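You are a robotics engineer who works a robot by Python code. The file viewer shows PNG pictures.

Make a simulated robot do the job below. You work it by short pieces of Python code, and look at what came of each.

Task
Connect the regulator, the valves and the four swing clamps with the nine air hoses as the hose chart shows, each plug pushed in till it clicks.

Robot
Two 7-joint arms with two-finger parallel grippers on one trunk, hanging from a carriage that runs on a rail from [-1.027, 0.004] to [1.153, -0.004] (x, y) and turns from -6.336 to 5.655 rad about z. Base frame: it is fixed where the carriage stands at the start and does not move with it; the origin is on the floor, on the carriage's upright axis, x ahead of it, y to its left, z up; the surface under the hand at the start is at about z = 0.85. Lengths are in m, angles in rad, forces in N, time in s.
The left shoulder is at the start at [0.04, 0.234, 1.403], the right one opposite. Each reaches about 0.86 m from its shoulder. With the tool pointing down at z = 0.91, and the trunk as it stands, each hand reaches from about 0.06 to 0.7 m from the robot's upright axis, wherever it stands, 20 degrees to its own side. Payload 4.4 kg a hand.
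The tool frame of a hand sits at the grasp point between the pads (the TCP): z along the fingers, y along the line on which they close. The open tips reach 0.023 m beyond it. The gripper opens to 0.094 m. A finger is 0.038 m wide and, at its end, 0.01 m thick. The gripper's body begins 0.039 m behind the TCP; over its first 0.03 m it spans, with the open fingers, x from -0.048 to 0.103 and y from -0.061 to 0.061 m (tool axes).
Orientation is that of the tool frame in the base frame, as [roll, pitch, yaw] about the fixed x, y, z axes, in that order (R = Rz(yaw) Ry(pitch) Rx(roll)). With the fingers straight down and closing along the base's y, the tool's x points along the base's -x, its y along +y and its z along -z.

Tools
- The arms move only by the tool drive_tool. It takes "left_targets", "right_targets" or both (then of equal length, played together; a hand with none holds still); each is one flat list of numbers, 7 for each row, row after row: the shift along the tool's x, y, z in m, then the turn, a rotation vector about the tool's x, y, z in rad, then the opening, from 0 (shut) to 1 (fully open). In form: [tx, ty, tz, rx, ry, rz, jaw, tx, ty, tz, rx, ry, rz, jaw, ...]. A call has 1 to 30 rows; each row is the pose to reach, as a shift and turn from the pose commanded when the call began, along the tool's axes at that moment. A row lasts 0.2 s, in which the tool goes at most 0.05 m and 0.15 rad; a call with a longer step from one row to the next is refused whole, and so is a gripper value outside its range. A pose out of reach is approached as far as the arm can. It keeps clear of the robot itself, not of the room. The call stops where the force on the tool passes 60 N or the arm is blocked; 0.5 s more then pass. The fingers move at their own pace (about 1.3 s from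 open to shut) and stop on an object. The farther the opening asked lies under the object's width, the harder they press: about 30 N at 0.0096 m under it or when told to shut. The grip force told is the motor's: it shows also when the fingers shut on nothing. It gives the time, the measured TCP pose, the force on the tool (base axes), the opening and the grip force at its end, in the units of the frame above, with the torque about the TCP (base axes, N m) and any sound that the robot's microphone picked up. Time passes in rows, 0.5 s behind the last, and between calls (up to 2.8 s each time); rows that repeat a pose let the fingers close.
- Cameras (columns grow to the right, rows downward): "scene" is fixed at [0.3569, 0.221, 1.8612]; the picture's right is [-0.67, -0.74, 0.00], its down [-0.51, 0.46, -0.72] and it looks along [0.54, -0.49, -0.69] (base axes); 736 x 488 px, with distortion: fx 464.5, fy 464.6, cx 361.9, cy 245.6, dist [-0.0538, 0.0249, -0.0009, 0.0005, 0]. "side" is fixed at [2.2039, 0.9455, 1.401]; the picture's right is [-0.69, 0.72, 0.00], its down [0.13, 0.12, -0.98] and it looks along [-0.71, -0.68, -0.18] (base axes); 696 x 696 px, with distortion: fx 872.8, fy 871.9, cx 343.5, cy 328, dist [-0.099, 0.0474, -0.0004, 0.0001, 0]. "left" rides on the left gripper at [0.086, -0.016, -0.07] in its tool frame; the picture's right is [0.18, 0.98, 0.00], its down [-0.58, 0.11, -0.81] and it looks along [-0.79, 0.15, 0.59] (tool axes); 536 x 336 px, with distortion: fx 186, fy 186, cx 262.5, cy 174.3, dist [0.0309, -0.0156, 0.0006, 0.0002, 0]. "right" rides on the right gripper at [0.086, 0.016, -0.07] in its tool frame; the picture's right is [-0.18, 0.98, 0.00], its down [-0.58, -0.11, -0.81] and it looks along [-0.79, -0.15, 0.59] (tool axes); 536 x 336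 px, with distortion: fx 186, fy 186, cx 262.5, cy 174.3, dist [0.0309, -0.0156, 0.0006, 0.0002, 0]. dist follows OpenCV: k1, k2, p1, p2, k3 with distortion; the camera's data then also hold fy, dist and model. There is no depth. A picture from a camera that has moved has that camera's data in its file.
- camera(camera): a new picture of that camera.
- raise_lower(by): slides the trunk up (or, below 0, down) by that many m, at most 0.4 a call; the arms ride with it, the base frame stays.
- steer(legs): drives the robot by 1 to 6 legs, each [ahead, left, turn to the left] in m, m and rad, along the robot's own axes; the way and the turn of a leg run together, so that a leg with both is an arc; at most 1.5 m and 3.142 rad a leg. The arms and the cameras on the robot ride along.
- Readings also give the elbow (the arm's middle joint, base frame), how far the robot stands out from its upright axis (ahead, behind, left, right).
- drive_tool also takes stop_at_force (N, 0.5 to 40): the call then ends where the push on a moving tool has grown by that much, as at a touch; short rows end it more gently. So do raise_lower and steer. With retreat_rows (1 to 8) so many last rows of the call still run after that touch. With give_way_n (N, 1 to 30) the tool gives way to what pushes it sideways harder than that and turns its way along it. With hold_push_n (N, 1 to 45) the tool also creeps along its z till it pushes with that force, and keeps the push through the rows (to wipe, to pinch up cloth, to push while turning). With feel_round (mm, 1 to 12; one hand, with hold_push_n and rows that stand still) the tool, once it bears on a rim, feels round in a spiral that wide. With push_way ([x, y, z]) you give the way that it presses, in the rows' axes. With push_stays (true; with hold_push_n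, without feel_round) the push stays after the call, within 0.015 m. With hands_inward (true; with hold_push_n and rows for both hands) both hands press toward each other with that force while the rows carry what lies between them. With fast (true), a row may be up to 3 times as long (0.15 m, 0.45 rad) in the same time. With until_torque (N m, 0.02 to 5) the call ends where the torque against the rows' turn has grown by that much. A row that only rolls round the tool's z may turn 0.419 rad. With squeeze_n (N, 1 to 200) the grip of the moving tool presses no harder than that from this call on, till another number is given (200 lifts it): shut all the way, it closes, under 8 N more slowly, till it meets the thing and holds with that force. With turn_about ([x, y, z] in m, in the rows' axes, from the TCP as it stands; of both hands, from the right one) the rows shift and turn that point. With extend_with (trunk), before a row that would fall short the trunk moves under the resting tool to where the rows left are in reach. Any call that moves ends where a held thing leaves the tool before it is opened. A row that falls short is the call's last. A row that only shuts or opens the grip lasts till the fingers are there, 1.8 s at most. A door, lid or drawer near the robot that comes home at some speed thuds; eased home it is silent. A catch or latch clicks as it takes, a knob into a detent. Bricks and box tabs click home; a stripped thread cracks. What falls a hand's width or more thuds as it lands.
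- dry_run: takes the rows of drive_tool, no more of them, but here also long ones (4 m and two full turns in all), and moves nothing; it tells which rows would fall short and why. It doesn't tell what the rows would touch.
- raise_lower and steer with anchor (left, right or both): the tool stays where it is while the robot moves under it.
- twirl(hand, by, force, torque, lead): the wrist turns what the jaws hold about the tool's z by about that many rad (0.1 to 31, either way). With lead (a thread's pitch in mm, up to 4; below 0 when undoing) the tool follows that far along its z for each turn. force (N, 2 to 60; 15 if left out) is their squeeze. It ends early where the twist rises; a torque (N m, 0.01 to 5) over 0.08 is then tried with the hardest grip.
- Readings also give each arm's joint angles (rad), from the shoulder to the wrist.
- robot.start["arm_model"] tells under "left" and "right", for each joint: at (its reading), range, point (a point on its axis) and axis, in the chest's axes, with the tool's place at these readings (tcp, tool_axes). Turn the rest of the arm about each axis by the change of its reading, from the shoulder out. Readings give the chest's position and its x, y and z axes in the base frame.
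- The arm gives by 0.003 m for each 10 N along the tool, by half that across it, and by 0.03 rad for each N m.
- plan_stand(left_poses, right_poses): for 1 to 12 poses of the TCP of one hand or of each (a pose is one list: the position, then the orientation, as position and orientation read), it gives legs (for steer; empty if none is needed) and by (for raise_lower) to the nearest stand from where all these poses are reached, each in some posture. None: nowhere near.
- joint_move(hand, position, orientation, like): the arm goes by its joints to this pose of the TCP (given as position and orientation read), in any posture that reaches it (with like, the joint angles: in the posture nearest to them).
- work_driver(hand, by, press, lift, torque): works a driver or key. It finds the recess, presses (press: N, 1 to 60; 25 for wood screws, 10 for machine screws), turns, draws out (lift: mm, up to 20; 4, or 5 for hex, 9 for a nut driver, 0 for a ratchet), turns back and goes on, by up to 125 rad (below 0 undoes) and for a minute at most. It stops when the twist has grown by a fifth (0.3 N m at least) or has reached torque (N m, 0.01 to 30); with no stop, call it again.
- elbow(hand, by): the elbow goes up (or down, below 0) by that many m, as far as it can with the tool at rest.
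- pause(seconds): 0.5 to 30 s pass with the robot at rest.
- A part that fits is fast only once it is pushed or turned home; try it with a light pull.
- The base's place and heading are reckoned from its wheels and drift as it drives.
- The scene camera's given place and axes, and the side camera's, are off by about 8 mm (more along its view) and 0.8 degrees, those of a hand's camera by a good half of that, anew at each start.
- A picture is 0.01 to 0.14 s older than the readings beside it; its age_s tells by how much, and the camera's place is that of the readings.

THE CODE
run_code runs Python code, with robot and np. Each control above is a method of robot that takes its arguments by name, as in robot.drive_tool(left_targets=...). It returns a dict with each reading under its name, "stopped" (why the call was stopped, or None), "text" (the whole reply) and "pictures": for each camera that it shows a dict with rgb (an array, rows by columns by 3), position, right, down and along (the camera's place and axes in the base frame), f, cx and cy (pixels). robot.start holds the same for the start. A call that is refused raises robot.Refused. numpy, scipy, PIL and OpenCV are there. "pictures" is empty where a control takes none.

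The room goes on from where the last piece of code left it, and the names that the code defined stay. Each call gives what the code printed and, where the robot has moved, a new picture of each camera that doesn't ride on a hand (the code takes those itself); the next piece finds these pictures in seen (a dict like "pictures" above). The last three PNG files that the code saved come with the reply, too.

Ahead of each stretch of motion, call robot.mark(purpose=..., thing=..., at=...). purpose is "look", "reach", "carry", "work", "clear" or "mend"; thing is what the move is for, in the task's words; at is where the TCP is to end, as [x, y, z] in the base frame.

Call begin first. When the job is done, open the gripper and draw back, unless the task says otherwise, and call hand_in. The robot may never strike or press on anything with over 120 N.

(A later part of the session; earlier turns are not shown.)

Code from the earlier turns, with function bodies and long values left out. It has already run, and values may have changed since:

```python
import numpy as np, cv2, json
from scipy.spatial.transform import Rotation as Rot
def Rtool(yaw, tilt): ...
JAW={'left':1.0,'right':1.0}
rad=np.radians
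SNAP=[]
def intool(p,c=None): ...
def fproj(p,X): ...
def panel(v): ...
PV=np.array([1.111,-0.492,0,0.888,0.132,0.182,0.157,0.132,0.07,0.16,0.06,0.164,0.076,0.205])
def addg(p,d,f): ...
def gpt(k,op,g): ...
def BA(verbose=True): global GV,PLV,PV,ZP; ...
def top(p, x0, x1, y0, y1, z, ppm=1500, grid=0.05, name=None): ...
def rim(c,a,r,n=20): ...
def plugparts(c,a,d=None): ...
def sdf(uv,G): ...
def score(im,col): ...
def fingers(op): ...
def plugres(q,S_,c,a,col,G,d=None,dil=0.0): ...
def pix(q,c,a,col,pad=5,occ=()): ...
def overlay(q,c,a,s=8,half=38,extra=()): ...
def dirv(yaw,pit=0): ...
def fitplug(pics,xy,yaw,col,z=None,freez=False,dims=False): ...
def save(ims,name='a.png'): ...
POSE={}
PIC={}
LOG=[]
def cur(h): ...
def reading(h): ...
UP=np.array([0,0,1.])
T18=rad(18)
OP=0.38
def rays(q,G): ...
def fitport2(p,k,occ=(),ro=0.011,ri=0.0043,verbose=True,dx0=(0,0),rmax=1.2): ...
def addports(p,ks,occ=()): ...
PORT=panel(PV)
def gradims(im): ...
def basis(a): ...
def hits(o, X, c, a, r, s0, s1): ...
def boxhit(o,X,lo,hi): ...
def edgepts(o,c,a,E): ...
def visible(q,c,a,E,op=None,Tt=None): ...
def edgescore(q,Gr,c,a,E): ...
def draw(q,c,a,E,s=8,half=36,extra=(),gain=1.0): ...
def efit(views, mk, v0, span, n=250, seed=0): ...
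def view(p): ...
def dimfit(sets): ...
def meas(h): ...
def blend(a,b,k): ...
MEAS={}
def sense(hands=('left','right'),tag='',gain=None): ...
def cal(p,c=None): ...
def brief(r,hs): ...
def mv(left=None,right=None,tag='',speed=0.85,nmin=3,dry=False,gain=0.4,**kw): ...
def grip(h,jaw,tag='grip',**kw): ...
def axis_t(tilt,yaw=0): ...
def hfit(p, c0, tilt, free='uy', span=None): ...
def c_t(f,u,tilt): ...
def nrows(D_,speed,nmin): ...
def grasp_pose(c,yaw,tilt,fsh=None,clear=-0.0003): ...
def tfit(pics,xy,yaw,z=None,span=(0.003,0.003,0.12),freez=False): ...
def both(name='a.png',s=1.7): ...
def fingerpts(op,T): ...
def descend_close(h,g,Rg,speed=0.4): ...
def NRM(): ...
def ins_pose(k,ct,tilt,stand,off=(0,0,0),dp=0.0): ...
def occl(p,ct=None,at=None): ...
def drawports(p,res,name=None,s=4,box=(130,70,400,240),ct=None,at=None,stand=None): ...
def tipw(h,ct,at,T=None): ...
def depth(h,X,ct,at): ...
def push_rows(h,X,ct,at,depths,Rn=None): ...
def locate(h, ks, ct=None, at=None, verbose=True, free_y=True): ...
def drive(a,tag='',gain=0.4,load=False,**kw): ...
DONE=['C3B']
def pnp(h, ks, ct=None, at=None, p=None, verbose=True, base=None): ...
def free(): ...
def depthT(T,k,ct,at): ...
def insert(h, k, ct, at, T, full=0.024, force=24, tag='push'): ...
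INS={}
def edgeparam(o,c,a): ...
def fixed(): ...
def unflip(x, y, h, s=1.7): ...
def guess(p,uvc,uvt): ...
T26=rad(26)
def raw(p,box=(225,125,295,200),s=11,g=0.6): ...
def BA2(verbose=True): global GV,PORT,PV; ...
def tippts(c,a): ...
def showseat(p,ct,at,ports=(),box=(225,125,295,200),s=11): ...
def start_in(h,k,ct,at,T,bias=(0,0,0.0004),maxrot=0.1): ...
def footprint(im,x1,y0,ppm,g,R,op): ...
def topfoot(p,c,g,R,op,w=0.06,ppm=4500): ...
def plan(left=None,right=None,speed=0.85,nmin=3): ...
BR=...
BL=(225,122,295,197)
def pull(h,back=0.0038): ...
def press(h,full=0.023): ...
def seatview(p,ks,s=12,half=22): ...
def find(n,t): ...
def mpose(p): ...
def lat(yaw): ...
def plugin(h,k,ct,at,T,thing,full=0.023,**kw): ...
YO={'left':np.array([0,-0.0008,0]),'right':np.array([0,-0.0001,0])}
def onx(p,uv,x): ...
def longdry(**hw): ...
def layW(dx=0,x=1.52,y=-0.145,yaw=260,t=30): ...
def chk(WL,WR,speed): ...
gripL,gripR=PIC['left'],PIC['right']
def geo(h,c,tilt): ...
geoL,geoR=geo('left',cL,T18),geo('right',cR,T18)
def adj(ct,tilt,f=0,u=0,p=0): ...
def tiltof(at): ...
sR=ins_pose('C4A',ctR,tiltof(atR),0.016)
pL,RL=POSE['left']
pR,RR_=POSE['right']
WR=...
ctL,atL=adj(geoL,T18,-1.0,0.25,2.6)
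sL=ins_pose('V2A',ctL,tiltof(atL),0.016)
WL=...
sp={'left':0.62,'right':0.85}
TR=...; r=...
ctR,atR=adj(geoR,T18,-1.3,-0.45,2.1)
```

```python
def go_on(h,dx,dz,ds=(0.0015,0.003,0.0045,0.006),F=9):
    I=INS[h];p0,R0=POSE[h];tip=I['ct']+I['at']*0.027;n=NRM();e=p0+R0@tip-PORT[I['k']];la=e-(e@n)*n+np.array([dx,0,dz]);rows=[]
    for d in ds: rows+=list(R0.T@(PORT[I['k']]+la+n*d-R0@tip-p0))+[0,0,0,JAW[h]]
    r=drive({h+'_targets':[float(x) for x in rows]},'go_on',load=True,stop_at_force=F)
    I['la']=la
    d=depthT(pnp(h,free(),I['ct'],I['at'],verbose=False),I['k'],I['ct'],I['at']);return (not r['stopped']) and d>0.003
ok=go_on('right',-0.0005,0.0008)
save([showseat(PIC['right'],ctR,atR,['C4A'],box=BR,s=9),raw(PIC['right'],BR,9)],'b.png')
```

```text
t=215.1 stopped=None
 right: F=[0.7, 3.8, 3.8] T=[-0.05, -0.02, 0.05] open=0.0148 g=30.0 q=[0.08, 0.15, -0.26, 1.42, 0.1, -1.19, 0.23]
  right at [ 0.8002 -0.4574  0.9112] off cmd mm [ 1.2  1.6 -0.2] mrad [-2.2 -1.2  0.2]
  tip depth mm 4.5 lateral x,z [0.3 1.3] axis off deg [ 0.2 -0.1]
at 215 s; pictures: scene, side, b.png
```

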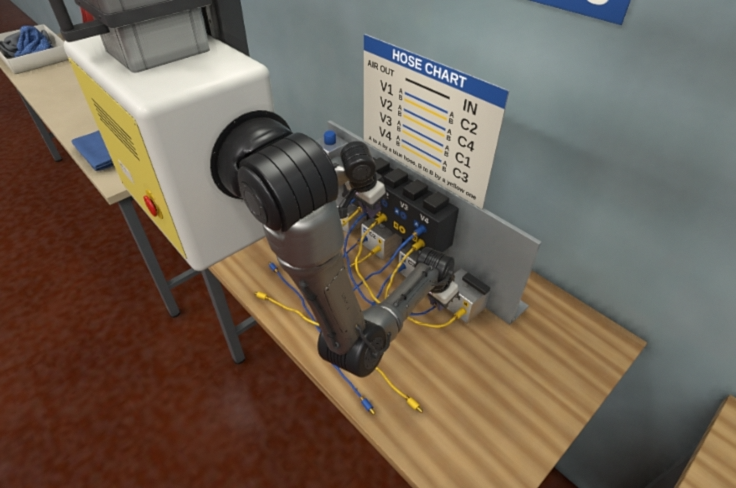

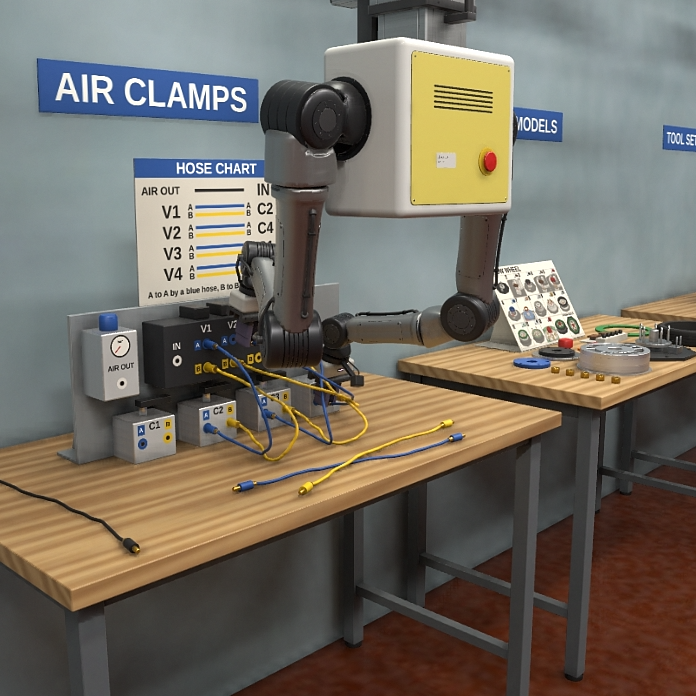

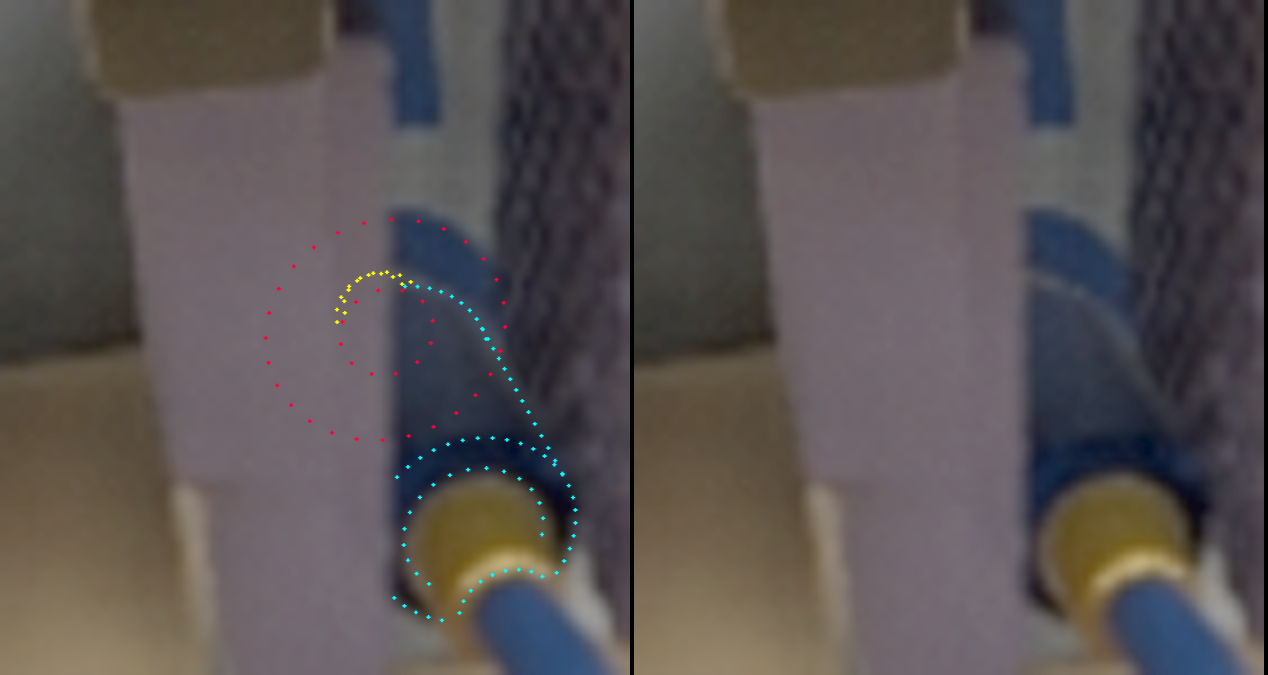

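```python
def finish(h,k,full=0.023):
    r=press(h,full)
    if 'snap' not in r['text']: print('NO SNAP');return False
    r=pull(h);ok=r[h+'_mean force'][1]<-2.0 and r['d']>INS[h]['dseat']-0.001
    if ok: DONE.append(k)
    print('HOLDS' if ok else 'PULL NOT CONCLUSIVE');return ok
ctR=ctR+c_t(0,-0.0016,rad(16));INS['right']['ct']=ctR
ok=finish('right','C4A')
both()
save([showseat(PIC['right'],ctR,atR,['C4A'],box=BR,s=9),raw(PIC['right'],BR,9)],'b.png')
```

```text
t=216.3 stopped=None
 right: F=[0.2, 21.2, 11.1] T=[0.06, -0.03, 0.0] open=0.0148 g=30.2 q=[0.11, 0.14, -0.26, 1.38, 0.11, -1.2, 0.23]
  right at [ 0.7999 -0.4656  0.9111] off cmd mm [-0.  10.2 -1.4] mrad [12.1  1.2 -1. ]
  tip depth mm 12.5 lateral x,z [-0.1 -0.8] axis off deg [-0.1 -0.7]
NO SNAP
at 216 s; pictures: scene, side, a.png, b.png
```

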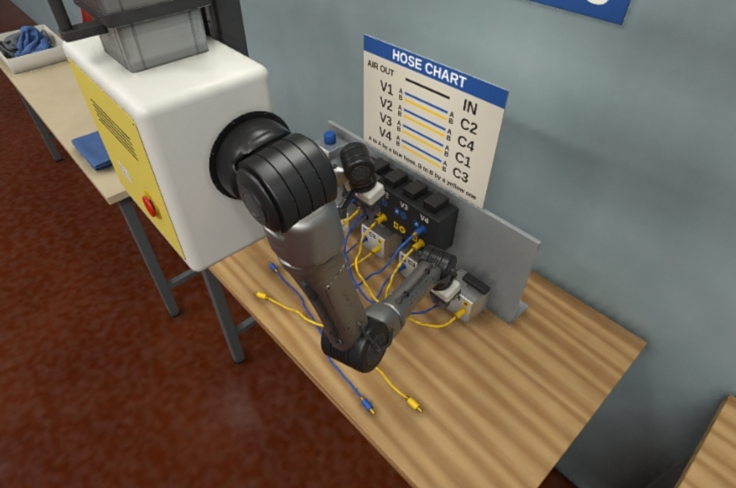

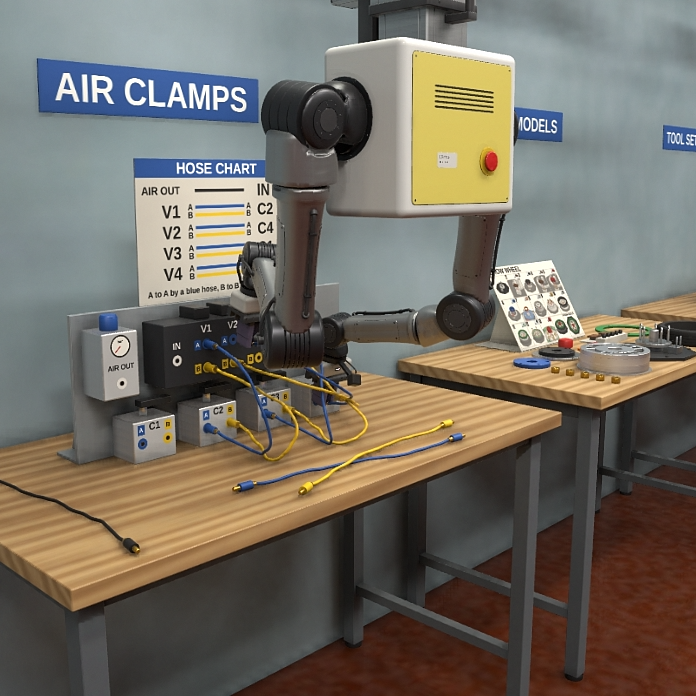

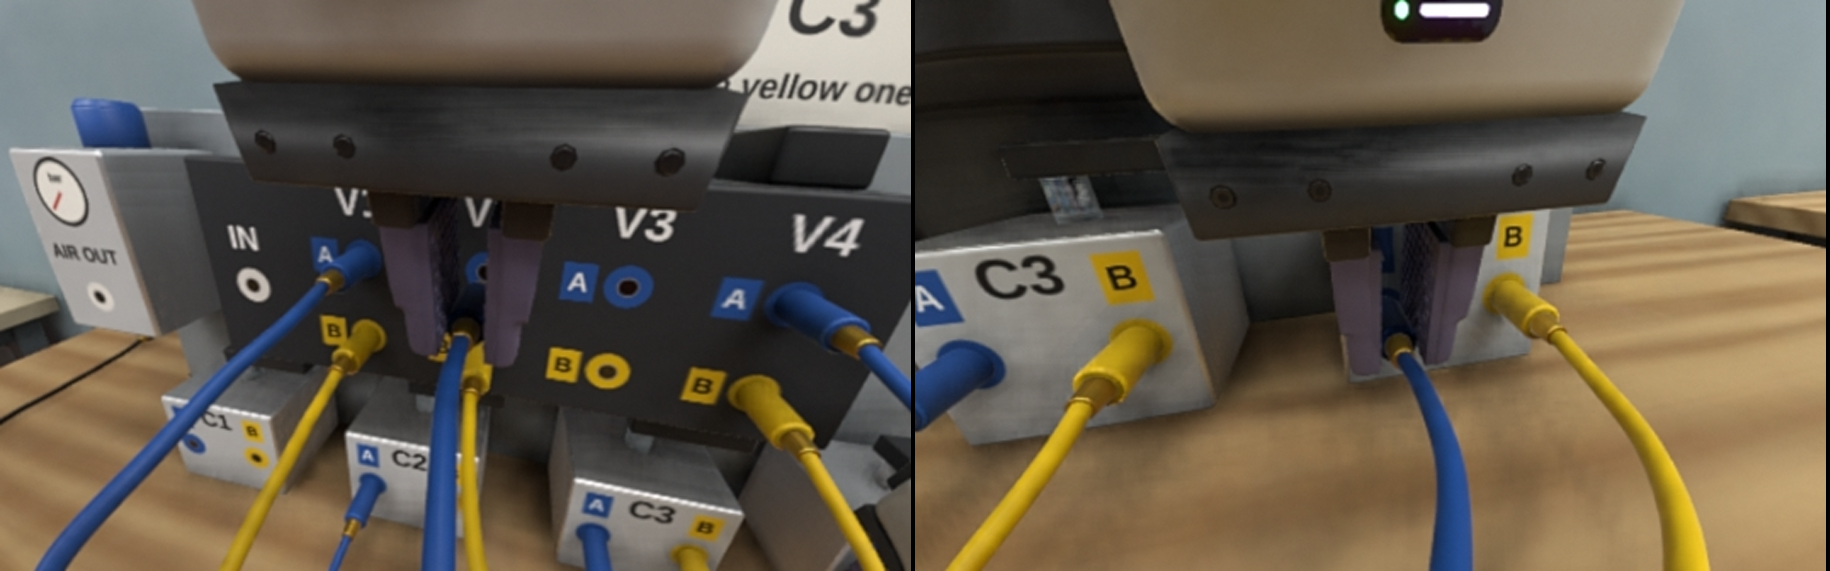

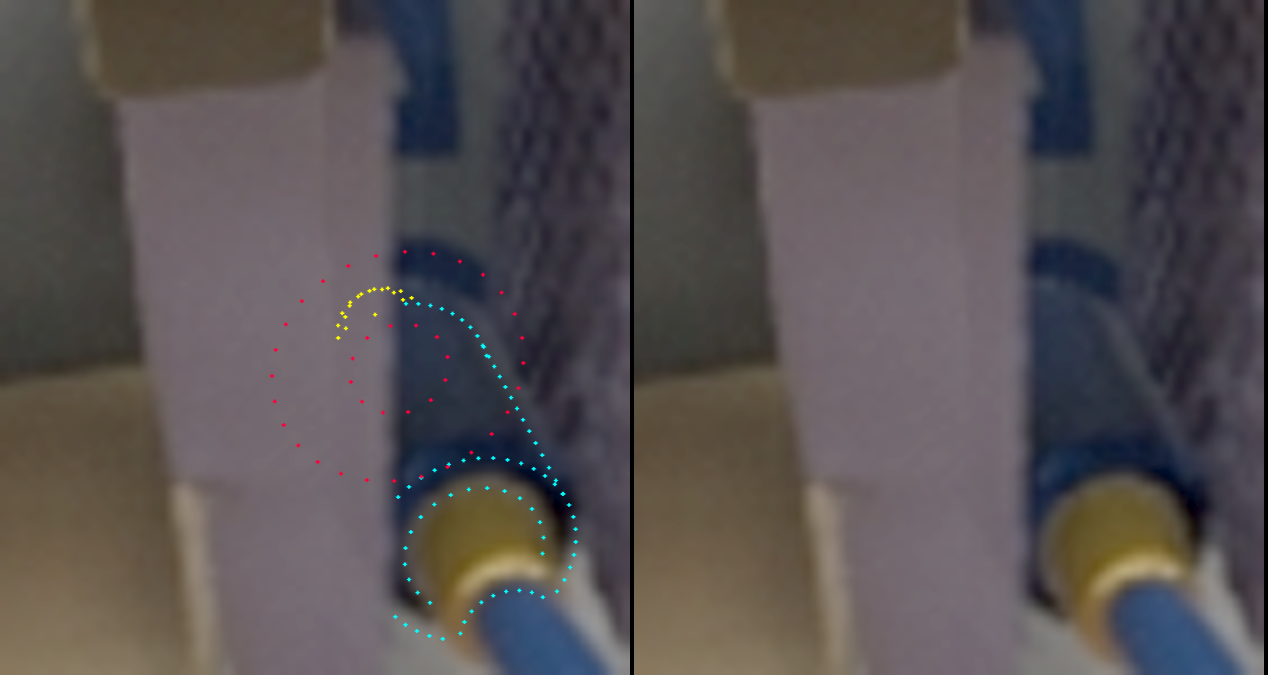

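```python
h='right';I=INS[h];p0,R0=POSE[h];tip=I['ct']+I['at']*0.027;n=NRM()
def rowto(p,R,j): return list(R0.T@(p-p0))+list(Rot.from_matrix(R0.T@R).as_rotvec())+[j]
pa=PORT['C4A']+n*0.0125-I['Rn']@tip;pb=pa-n*0.004-UP*0.002
robot.mark(purpose="mend",thing="blue air hose plug at C4 A: grip it farther back",at=list(map(float,pb)))
rows=rowto(pa+n*0.004,I['Rn'],0)+rowto(pa,I['Rn'],0)+rowto(pa,I['Rn'],0.215)+rowto(pb,I['Rn'],0.215)
r=drive({'right_targets':[float(x) for x in rows]},'regrip',load=True)
both()
T=MEAS['right'];PIC['right']['pose']=T
ctn=T[1].T@(PORT['C4A']-n*(0.027-0.0125)-T[0]);atn=T[1].T@n;print(ctn)
save([showseat(PIC['right'],ctn,atn,['C4A'],box=BR,s=9),raw(PIC['right'],BR,9)],'b.png')
```

```text
t=217.7 stopped=None
 right: F=[-0.6, 0.0, -0.2] T=[0.01, -0.01, -0.03] open=0.0208 g=0.1 q=[0.09, 0.14, -0.26, 1.4, 0.1, -1.19, 0.23]
  right at [ 0.8016 -0.4624  0.9081] off cmd mm [ 1.6 -1.1 -1.3] mrad [4.3 0.8 0.2]
[-0.0063 -0.0017  0.0222]
at 218 s; pictures: scene, side, a.png, b.png
```

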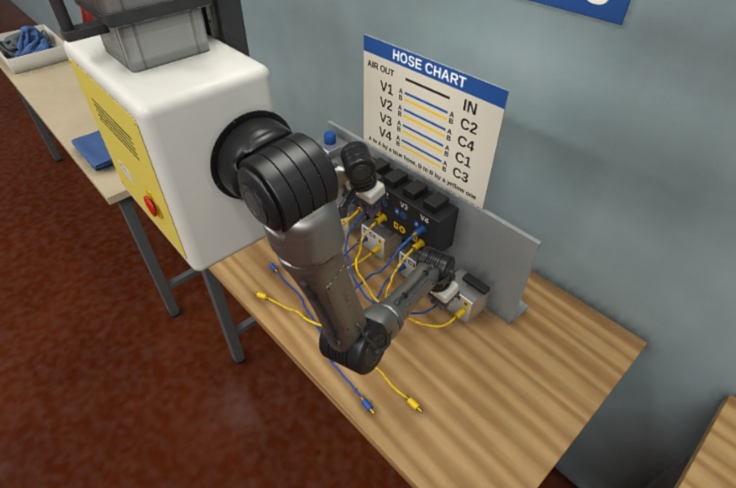

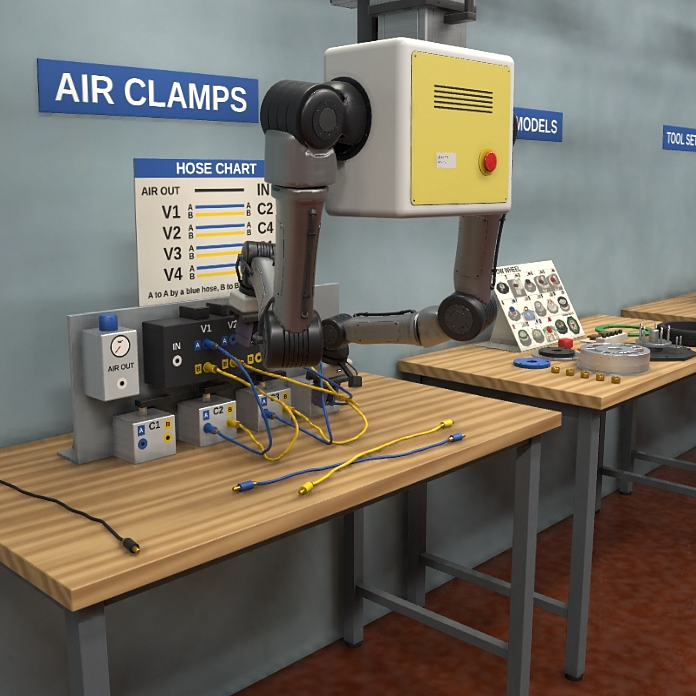

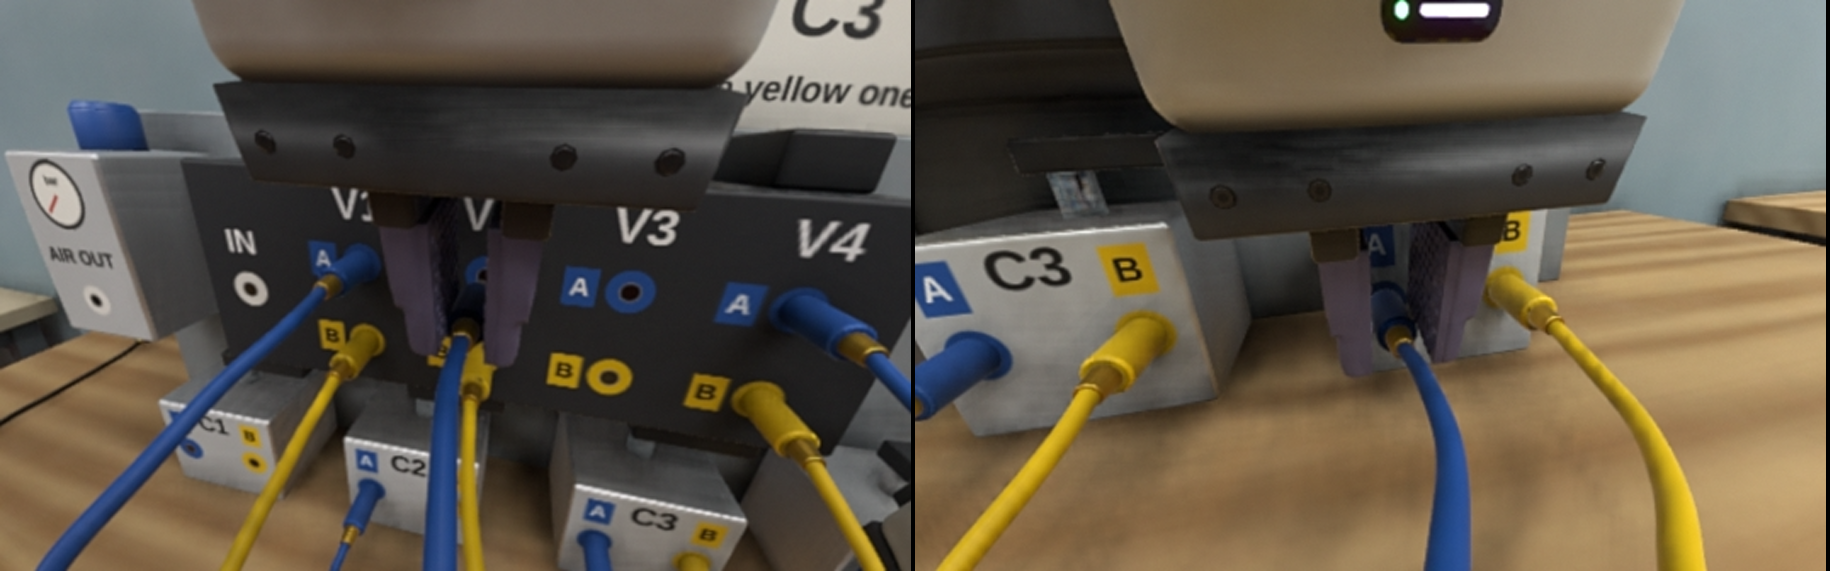

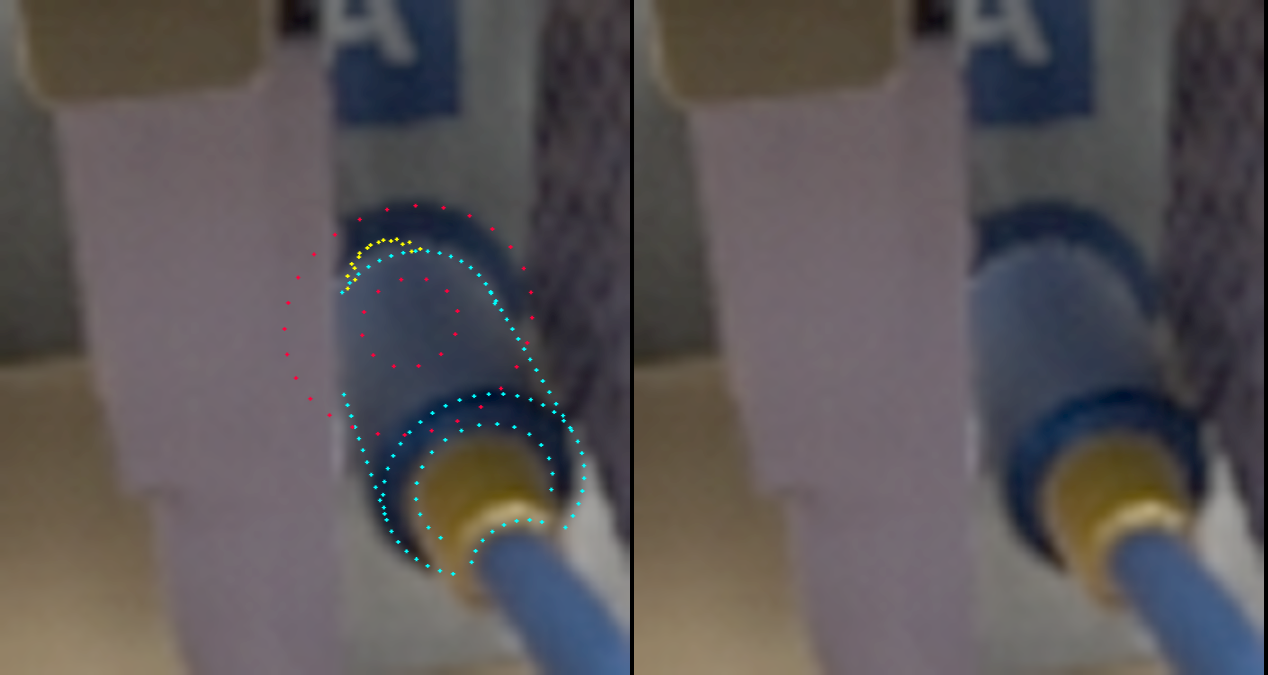

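```python
p0,R0=POSE['right'];pc=p0-n*0.0012
robot.mark(purpose="work",thing="blue air hose plug into C4 A",at=list(map(float,pc+n*0.003)))
r=drive({'right_targets':[float(x) for x in rowto(pc,R0,0.215)+rowto(pc,R0,0.0)]},'regrip',load=True)
T=MEAS['right'];ctR=T[1].T@(PORT['C4A']-n*(0.027-0.0122)-T[0]);ctR[1]=YO['right'][1];atR=R0.T@n;print(ctR,atR)
INS['right'].update(ct=ctR,at=atR,Rn=R0)
ok=finish('right','C4A')
both()
save([showseat(PIC['right'],ctR,atR,['C4A'],box=BR,s=9),raw(PIC['right'],BR,9)],'b.png')
```

```text
t=218.5 stopped=None
 right: F=[-0.4, 0.9, -0.1] T=[0.0, -0.03, 0.03] open=0.0146 g=30.0 q=[0.09, 0.14, -0.26, 1.4, 0.1, -1.18, 0.23]
  right at [ 0.8005 -0.4612  0.9082] off cmd mm [ 0.5 -1.  -1.2] mrad [ 3.9  2.9 -0.5]
[-0.0072 -0.0001  0.0225] [-0.9617  0.      0.274 ]
t=219.4 stopped=None
 right: F=[-0.1, 17.1, 7.5] T=[0.02, 0.03, 0.02] open=0.0146 g=29.8 q=[0.11, 0.14, -0.26, 1.38, 0.1, -1.19, 0.23]
 | heard: snap
  right at [ 0.8001 -0.4632  0.9077] off cmd mm [ 0.2  8.7 -1.5] mrad [14.4  2.3 -0.3]
  tip depth mm 14.0 lateral x,z [ 0.1 -1. ] axis off deg [-0.  -0.8]
t=220.5 stopped=None
 right: F=[-0.8, -3.9, 0.4] T=[-0.01, -0.02, -0.01] open=0.0146 g=30.0 q=[0.09, 0.14, -0.26, 1.39, 0.1, -1.18, 0.23]
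 | left_mean force: [-0.28, 0.04, -0.35]
 | right_mean force: [-0.68, -2.96, 0.05]
  right at [ 0.7998 -0.4635  0.9064] off cmd mm [-0.2 -4.4 -1.7] mrad [ 0.1  2.2 -1.5]
  tip depth mm 14.6 lateral x,z [-0.3 -1.7] axis off deg [-0.1 -0. ]
HOLDS
at 221 s; pictures: scene, side, a.png, b.png
```

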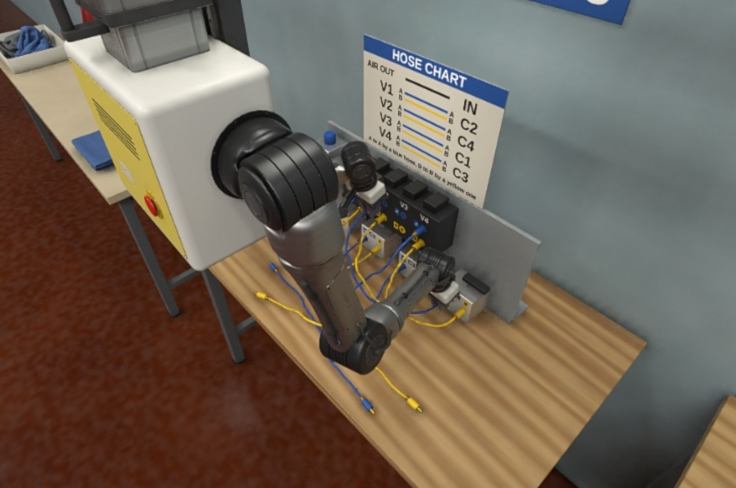

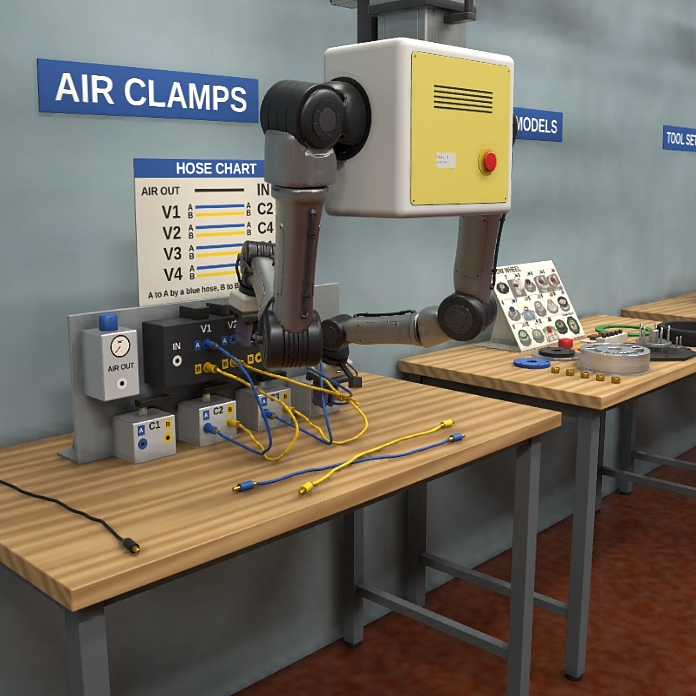

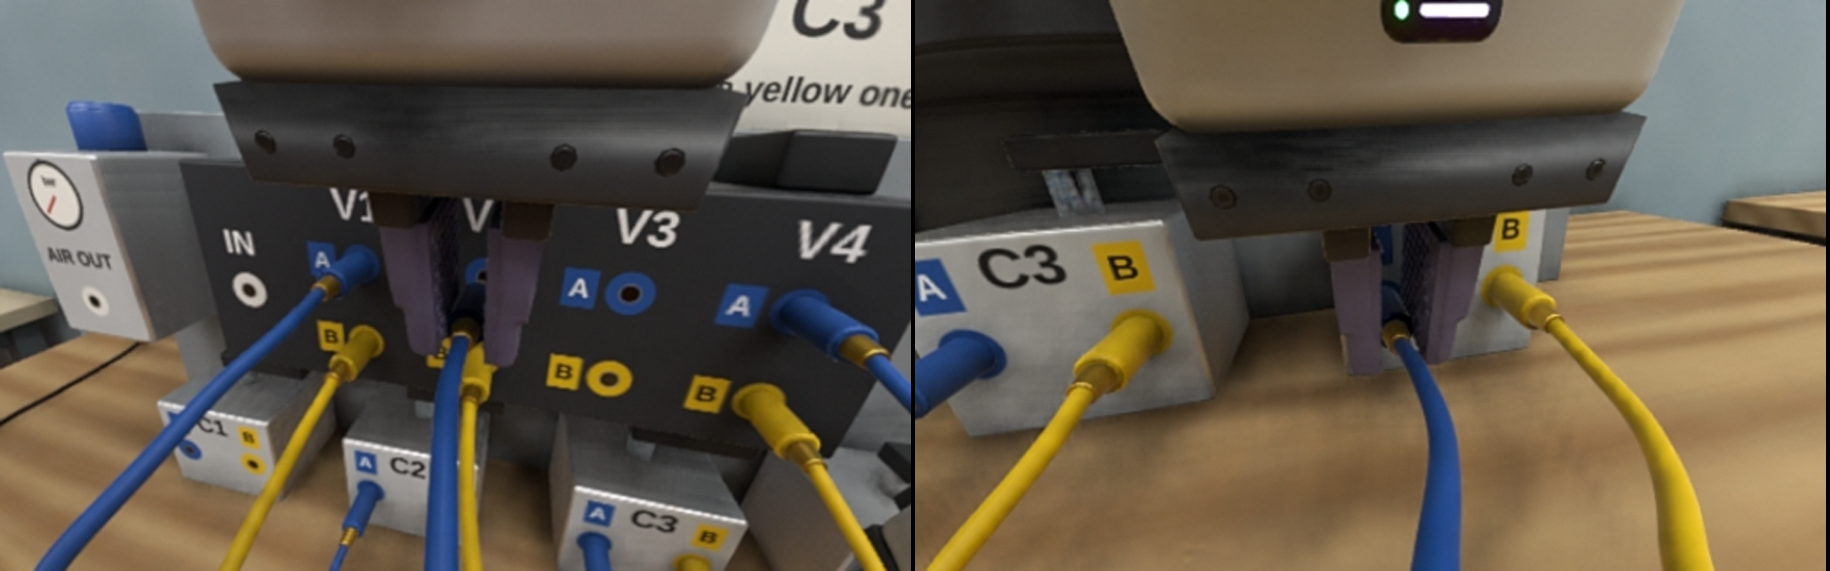

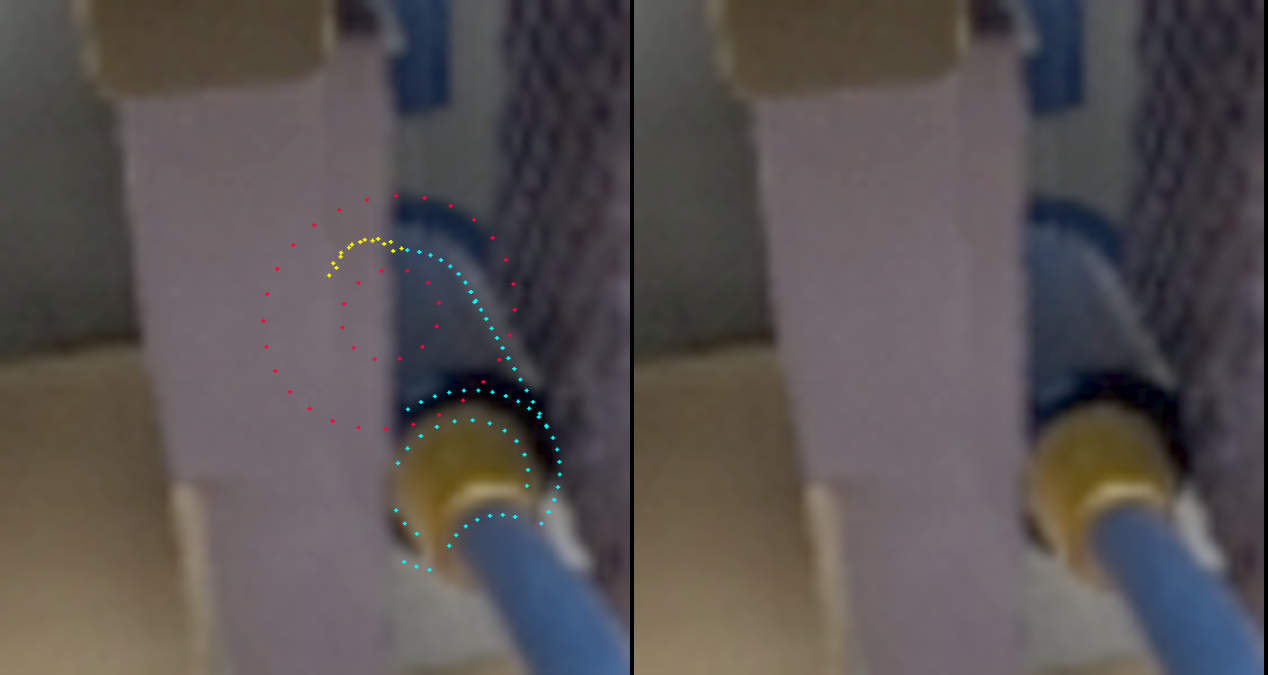

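```python
print(type(LOG[-1]), list(LOG[-1].keys()) if isinstance(LOG[-1],dict) else LOG[-1])
print(type(SNAP[-1]), list(SNAP[-1].keys()))
```

```text
<class 'tuple'> ('right', array([ 0.0003,  0.0019, -0.0018]), array([0.0016, 0.0009, 0.0017]))
<class 'dict'> ['position', 'right', 'down', 'along', 'f', 'cx', 'cy', 'fy', 'dist', 'model', 'age_s', 'rgb', 'name', 'tag', 't', 'tcp', 'Rt', 'open', 'id', 'pose', 'pobs', 'meas']
at 221 s; pictures: none, as the robot has not moved
```

```python
for s in SNAP:
    if s['tag'] in('push',) and s['name'] in('left','right'):
        p_,R_=s['tcp'],s['Rt']
        if abs(p_[1]+0.46)>0.012: continue
        k=min(PORT,key=lambda k:np.linalg.norm(PORT[k]+[0,0.025,0.021]-p_))
        gap=(PORT[k]-p_)@NRM();cor=(R_@np.array([-0.019,0,0.023]))@NRM()
        pp_=s.get('pose',(p_,R_))[0]
        print(round(s['t'],1),s['name'],k,'tcp-face',round(gap*1e3,1),'pnp',round((PORT[k]-pp_)@NRM()*1e3,1),'corner gap',round((gap-cor)*1e3,1),'tilt',round(np.degrees(np.arcsin(-R_[2,0])),1),'dz',round((p_[2]-PORT[k][2])*1e3,1))
TL=pnp('left',free(),ctL,atL);depthT(TL,'V2A',ctL,atL)
Rn=Rtool(PV[2]-np.pi/2,tiltof(atL));print('left now: shoulder',(Rn@(ctL+atL*0.013))@NRM(),'corner',(Rn@np.array([-0.019,0,0.023]))@NRM())
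```

```text
32.7 right C3B tcp-face 25.4 pnp 31.1 corner gap 0.2 tilt 18.1 dz 20.6
139.1 right V4B tcp-face 18.8 pnp 29.2 corner gap -8.8 tilt 28.2 dz 21.9
195.3 left V2B tcp-face 18.0 pnp 28.2 corner gap -9.2 tilt 26.0 dz 21.8
195.3 right C4B tcp-face 29.1 pnp 28.7 corner gap 3.7 tilt 18.7 dz 20.9
219.4 right C4A tcp-face 17.1 pnp 25.8 corner gap -7.5 tilt 15.9 dz 20.7
 pnp mm [ 0.2  -0.81 -0.17] mrad [-1.2  0.5  0.2] | C1B:[-0.  0.] V2A:[ 0.1 -0.1] V3A:[-0.  0.] V3B:[0. 0.] IN:[-0.  -0.1] OUT:[0. 0.]
  tip depth mm -14.6 lateral x,z [0.4 0.9] axis off deg [0.4 0.3]
left now: shoulder 0.022006519057502002 corner 0.024425603382644698
at 221 s; pictures: none, as the robot has not moved
```

```python
for s in SNAP:
    if s['name'] in('left','right') and 'pose' in s and s['tag'] in('push','press','pull'):
        p_,R_=s['pose']
        k=min(PORT,key=lambda k:np.linalg.norm(PORT[k]+[0,0.025,0.021]-p_))
        gap=(PORT[k]-p_)@NRM();cor=(R_@np.array([-0.019,0,0.023]))@NRM()
        if gap>0.034: continue
        print(round(s['t'],1),s['tag'],s['name'],k,'tcp-face',round(gap*1e3,1),'corner gap',round((gap-cor)*1e3,1),'tilt',round(np.degrees(np.arcsin(-R_[2,0])),1),'dz',round((p_[2]-PORT[k][2])*1e3,1))
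```

```text
32.7 push right C3B tcp-face 31.1 corner gap 6.0 tilt 17.7 dz 20.5
34.1 push right C3B tcp-face 25.6 corner gap 0.7 tilt 17.1 dz 20.5
35.2 pull right C3B tcp-face 25.8 corner gap 0.6 tilt 18.3 dz 20.0
43.3 push left C2B tcp-face 27.6 corner gap 1.5 tilt 21.3 dz 19.9
44.4 pull left C2B tcp-face 27.6 corner gap 1.3 tilt 22.1 dz 18.5
80.8 push left C2A tcp-face 26.7 corner gap 2.2 tilt 15.7 dz 19.4
81.9 pull left C2A tcp-face 26.8 corner gap 2.4 tilt 15.6 dz 19.4
99.7 push right V1B tcp-face 26.9 corner gap 0.0 tilt 24.8 dz 21.0
100.8 pull right V1B tcp-face 27.4 corner gap 0.2 tilt 26.0 dz 20.7
110.0 push left V1A tcp-face 28.5 corner gap 3.3 tilt 18.3 dz 18.0
111.1 pull left V1A tcp-face 29.1 corner gap 3.3 tilt 20.0 dz 18.5
111.8 pull left V1A tcp-face 29.3 corner gap 3.5 tilt 20.4 dz 18.9
123.9 push right C3A tcp-face 24.7 corner gap -0.3 tilt 17.4 dz 20.4
125.0 pull right C3A tcp-face 24.8 corner gap -0.4 tilt 18.1 dz 20.8
139.1 push right V4B tcp-face 29.2 corner gap 1.8 tilt 26.7 dz 20.2
140.2 pull right V4B tcp-face 29.9 corner gap 2.2 tilt 28.4 dz 20.3
149.5 push left V4A tcp-face 24.4 corner gap -0.7 tilt 17.6 dz 19.9
150.5 pull left V4A tcp-face 24.9 corner gap -0.5 tilt 18.7 dz 19.4
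190.5 push right C4B tcp-face 24.9 corner gap -0.2 tilt 17.8 dz 19.7
191.7 pull right C4B tcp-face 26.3 corner gap 0.8 tilt 19.1 dz 20.8
195.3 push left V2B tcp-face 28.2 corner gap 1.4 tilt 24.4 dz 21.2
195.3 push right C4B tcp-face 28.7 corner gap 3.2 tilt 18.9 dz 21.0
196.4 pull left V2B tcp-face 29.0 corner gap 1.7 tilt 26.4 dz 21.2
196.4 pull right C4B tcp-face 28.6 corner gap 3.2 tilt 18.8 dz 21.1
216.3 push right C4A tcp-face 23.4 corner gap -1.0 tilt 15.2 dz 22.6
219.4 push right C4A tcp-face 25.8 corner gap 1.5 tilt 15.1 dz 19.2
220.5 pull right C4A tcp-face 25.5 corner gap 0.9 tilt 15.9 dz 18.0
at 221 s; pictures: none, as the robot has not moved
```

```python
ok=plugin('left','V2A',ctL,atL,TL,"blue air hose plug into V2 A",bias=(0,0,0.0005))
both()
save([showseat(PIC['left'],ctL,atL,['V2A'],box=BL,s=9),raw(PIC['left'],BL,9)],'b.png')
```

```text
t=222.5 stopped=None
 left: F=[-0.4, 2.9, 0.6] T=[0.04, 0.01, -0.05] open=0.0147 g=30.1 q=[0.2, -0.08, -0.51, 1.77, -0.11, -1.76, 0.5]
  left at [ 1.0455 -0.4578  1.0886] off cmd mm [-0.6  1.  -0.1] mrad [-0.7 -1.6 -1.4]
  tip depth mm 4.6 lateral x,z [-0.3  0.5] axis off deg [-0.1  0.1]
t=223.9 stopped=None
 left: F=[4.8, 28.5, 7.4] T=[0.19, 0.07, 0.1] open=0.0147 g=30.0 q=[0.23, -0.09, -0.49, 1.74, -0.1, -1.76, 0.49]
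 | heard: snap
  left at [ 1.0459 -0.4654  1.0899] off cmd mm [-0.1 11.4  0.6] mrad [17.  -1.   1.4]
  tip depth mm 12.0 lateral x,z [-0.4  0.3] axis off deg [-0. -1.]
t=225.0 stopped=None
 left: F=[-0.4, -7.4, -1.4] T=[-0.11, 0.0, -0.07] open=0.0147 g=29.7 q=[0.21, -0.09, -0.5, 1.76, -0.11, -1.74, 0.49]
 | left_mean force: [-1.88, -7.86, -1.07]
 | right_mean force: [-0.47, 0.17, -0.51]
  left at [ 1.0451 -0.4656  1.0888] off cmd mm [-0.9 -3.6  0.5] mrad [-10.6   2.2  -1.5]
  tip depth mm 12.0 lateral x,z [-0.3  0.5] axis off deg [-0.1  0.5]
HOLDS
at 225 s; pictures: scene, side, a.png, b.png
```

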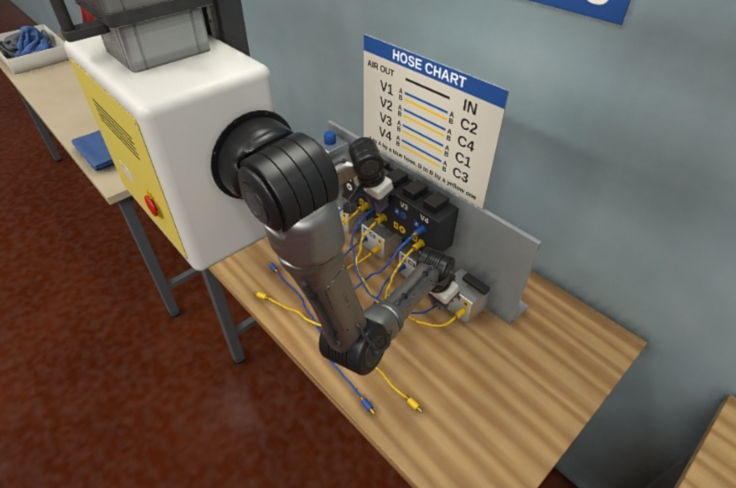

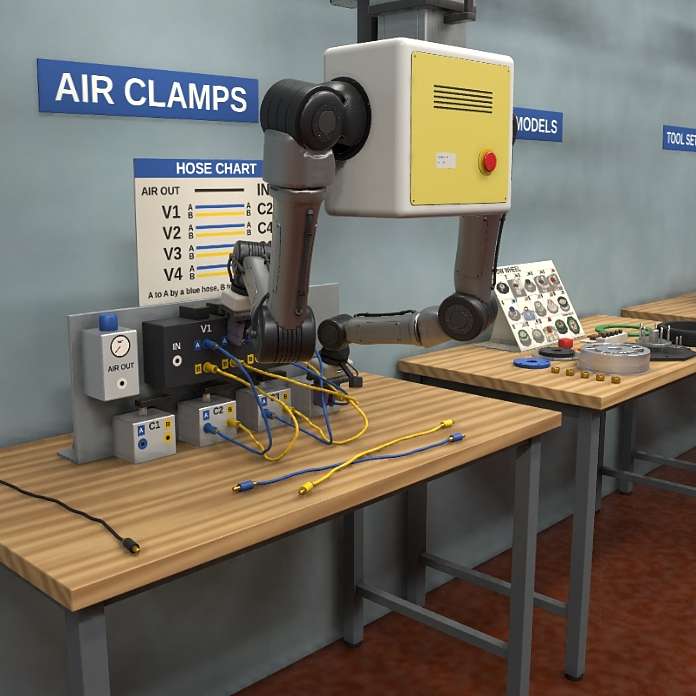

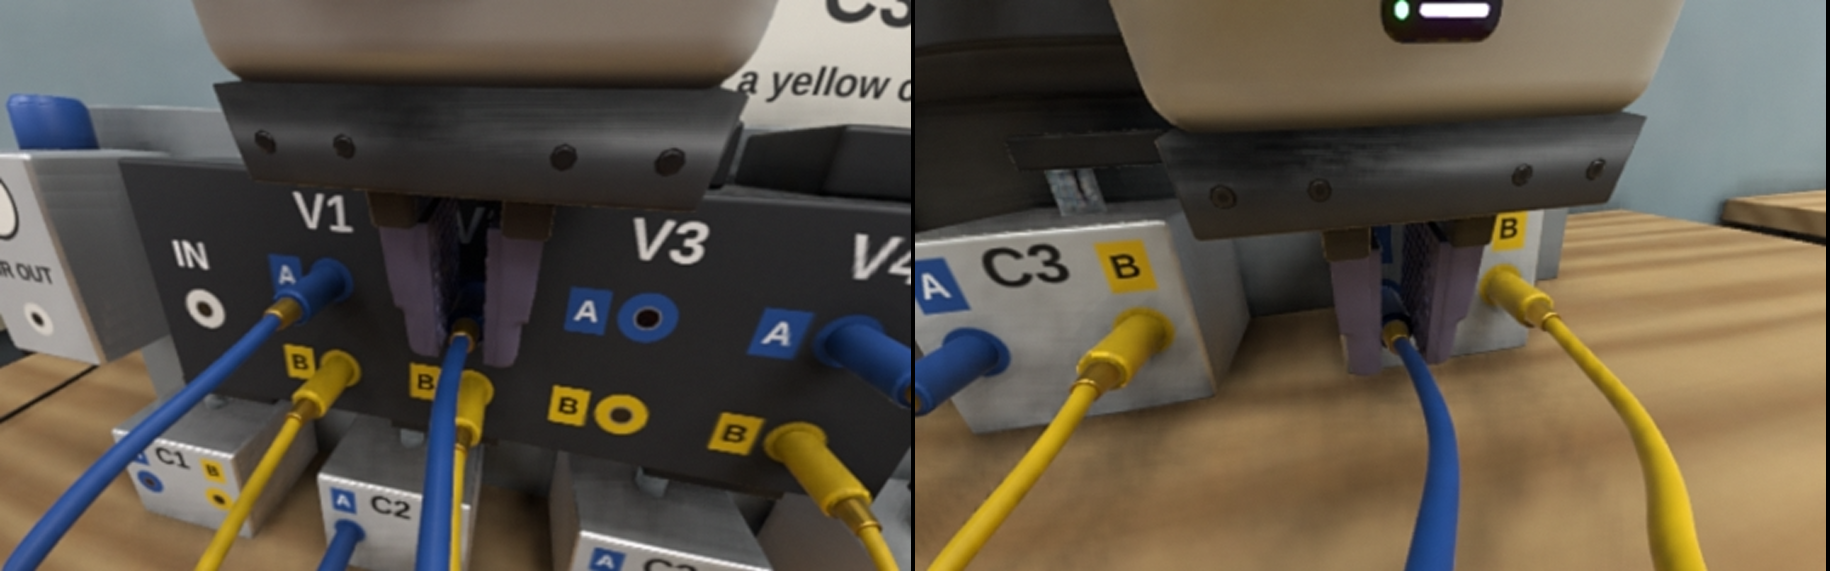

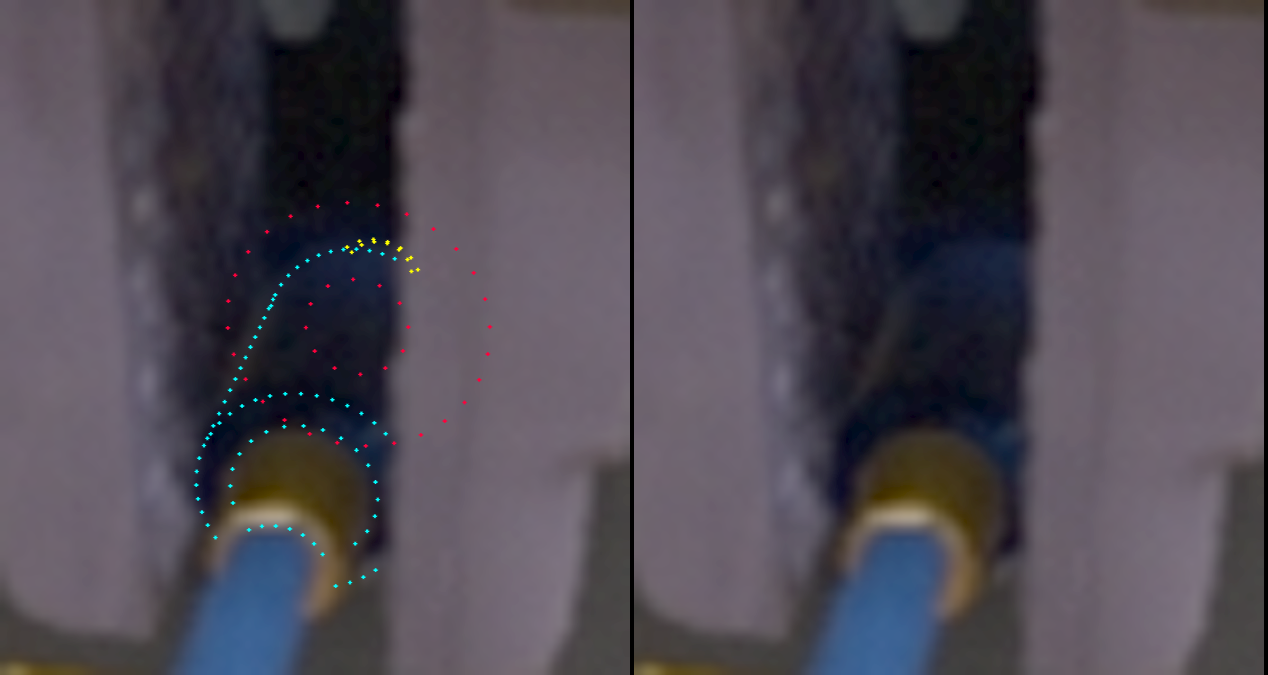

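```python
T21=rad(21)
gL,RgL=grasp_pose((1.168,-0.1376),rad(19),T21,fsh=0.0257)
gR,RgR=grasp_pose((0.658,-0.2112),rad(179),T26,fsh=0.0275)
pL,RL=POSE['left'];pR,RR_=POSE['right']
JAW['left']=OP;JAW['right']=OP;DELAY={'left':1,'right':1}
WL=[(pL+np.array([0,0.025,0.03]),RL),((1.06,-0.36,1.135),Rtool(rad(-78),T18)),((1.10,-0.235,1.085),Rtool(rad(-32),T21)),((1.148,-0.155,0.99),Rtool(rad(12),T21)),(gL+UP*0.045,RgL)]
WR=[(pR+np.array([0,0.015,0.045]),RR_),((0.785,-0.40,1.03),Rtool(rad(264),T18)),((0.72,-0.29,1.05),Rtool(rad(222),rad(22))),((0.675,-0.218,0.985),Rtool(rad(184),T26)),(gR+UP*0.045,RgR)]
sp={'left':0.85,'right':0.8}
r=mv(left=WL,right=WR,speed=sp,dry=True)
if 'every row is in reach' in r['text']:
    robot.mark(purpose="reach",thing="yellow air hose for V3 B - C1 B",at=list(map(float,gL)))
    r=mv(left=WL,right=WR,speed=sp,tag='pre',gain=0.7);DELAY={}
    preL,preR=PIC['left'],PIC['right']
    both()
```

```text
23 rows: every row is in reach
t=231.6 stopped=None
 left: F=[0.4, -0.1, -0.8] T=[-0.01, 0.01, 0.02] open=0.0357 g=0.0 q=[-0.6, -0.15, -0.31, 1.87, -0.6, -1.55, 2.21]
 right: F=[1.0, -0.6, 0.1] T=[0.01, -0.01, -0.04] open=0.0355 g=0.1 q=[-0.43, -0.18, 0.28, 1.87, -0.5, -1.28, 1.35]
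  left at [ 1.1577 -0.1397  0.9227] off cmd mm [ 1.7  2.  -0. ] mrad [ 1.8 -3.9 -1.5]
  right at [ 0.6715 -0.2112  0.9223] off cmd mm [-1.   0.3 -1.1] mrad [-3.  -0.1  6. ]
at 232 s; pictures: scene, side, a.png
```

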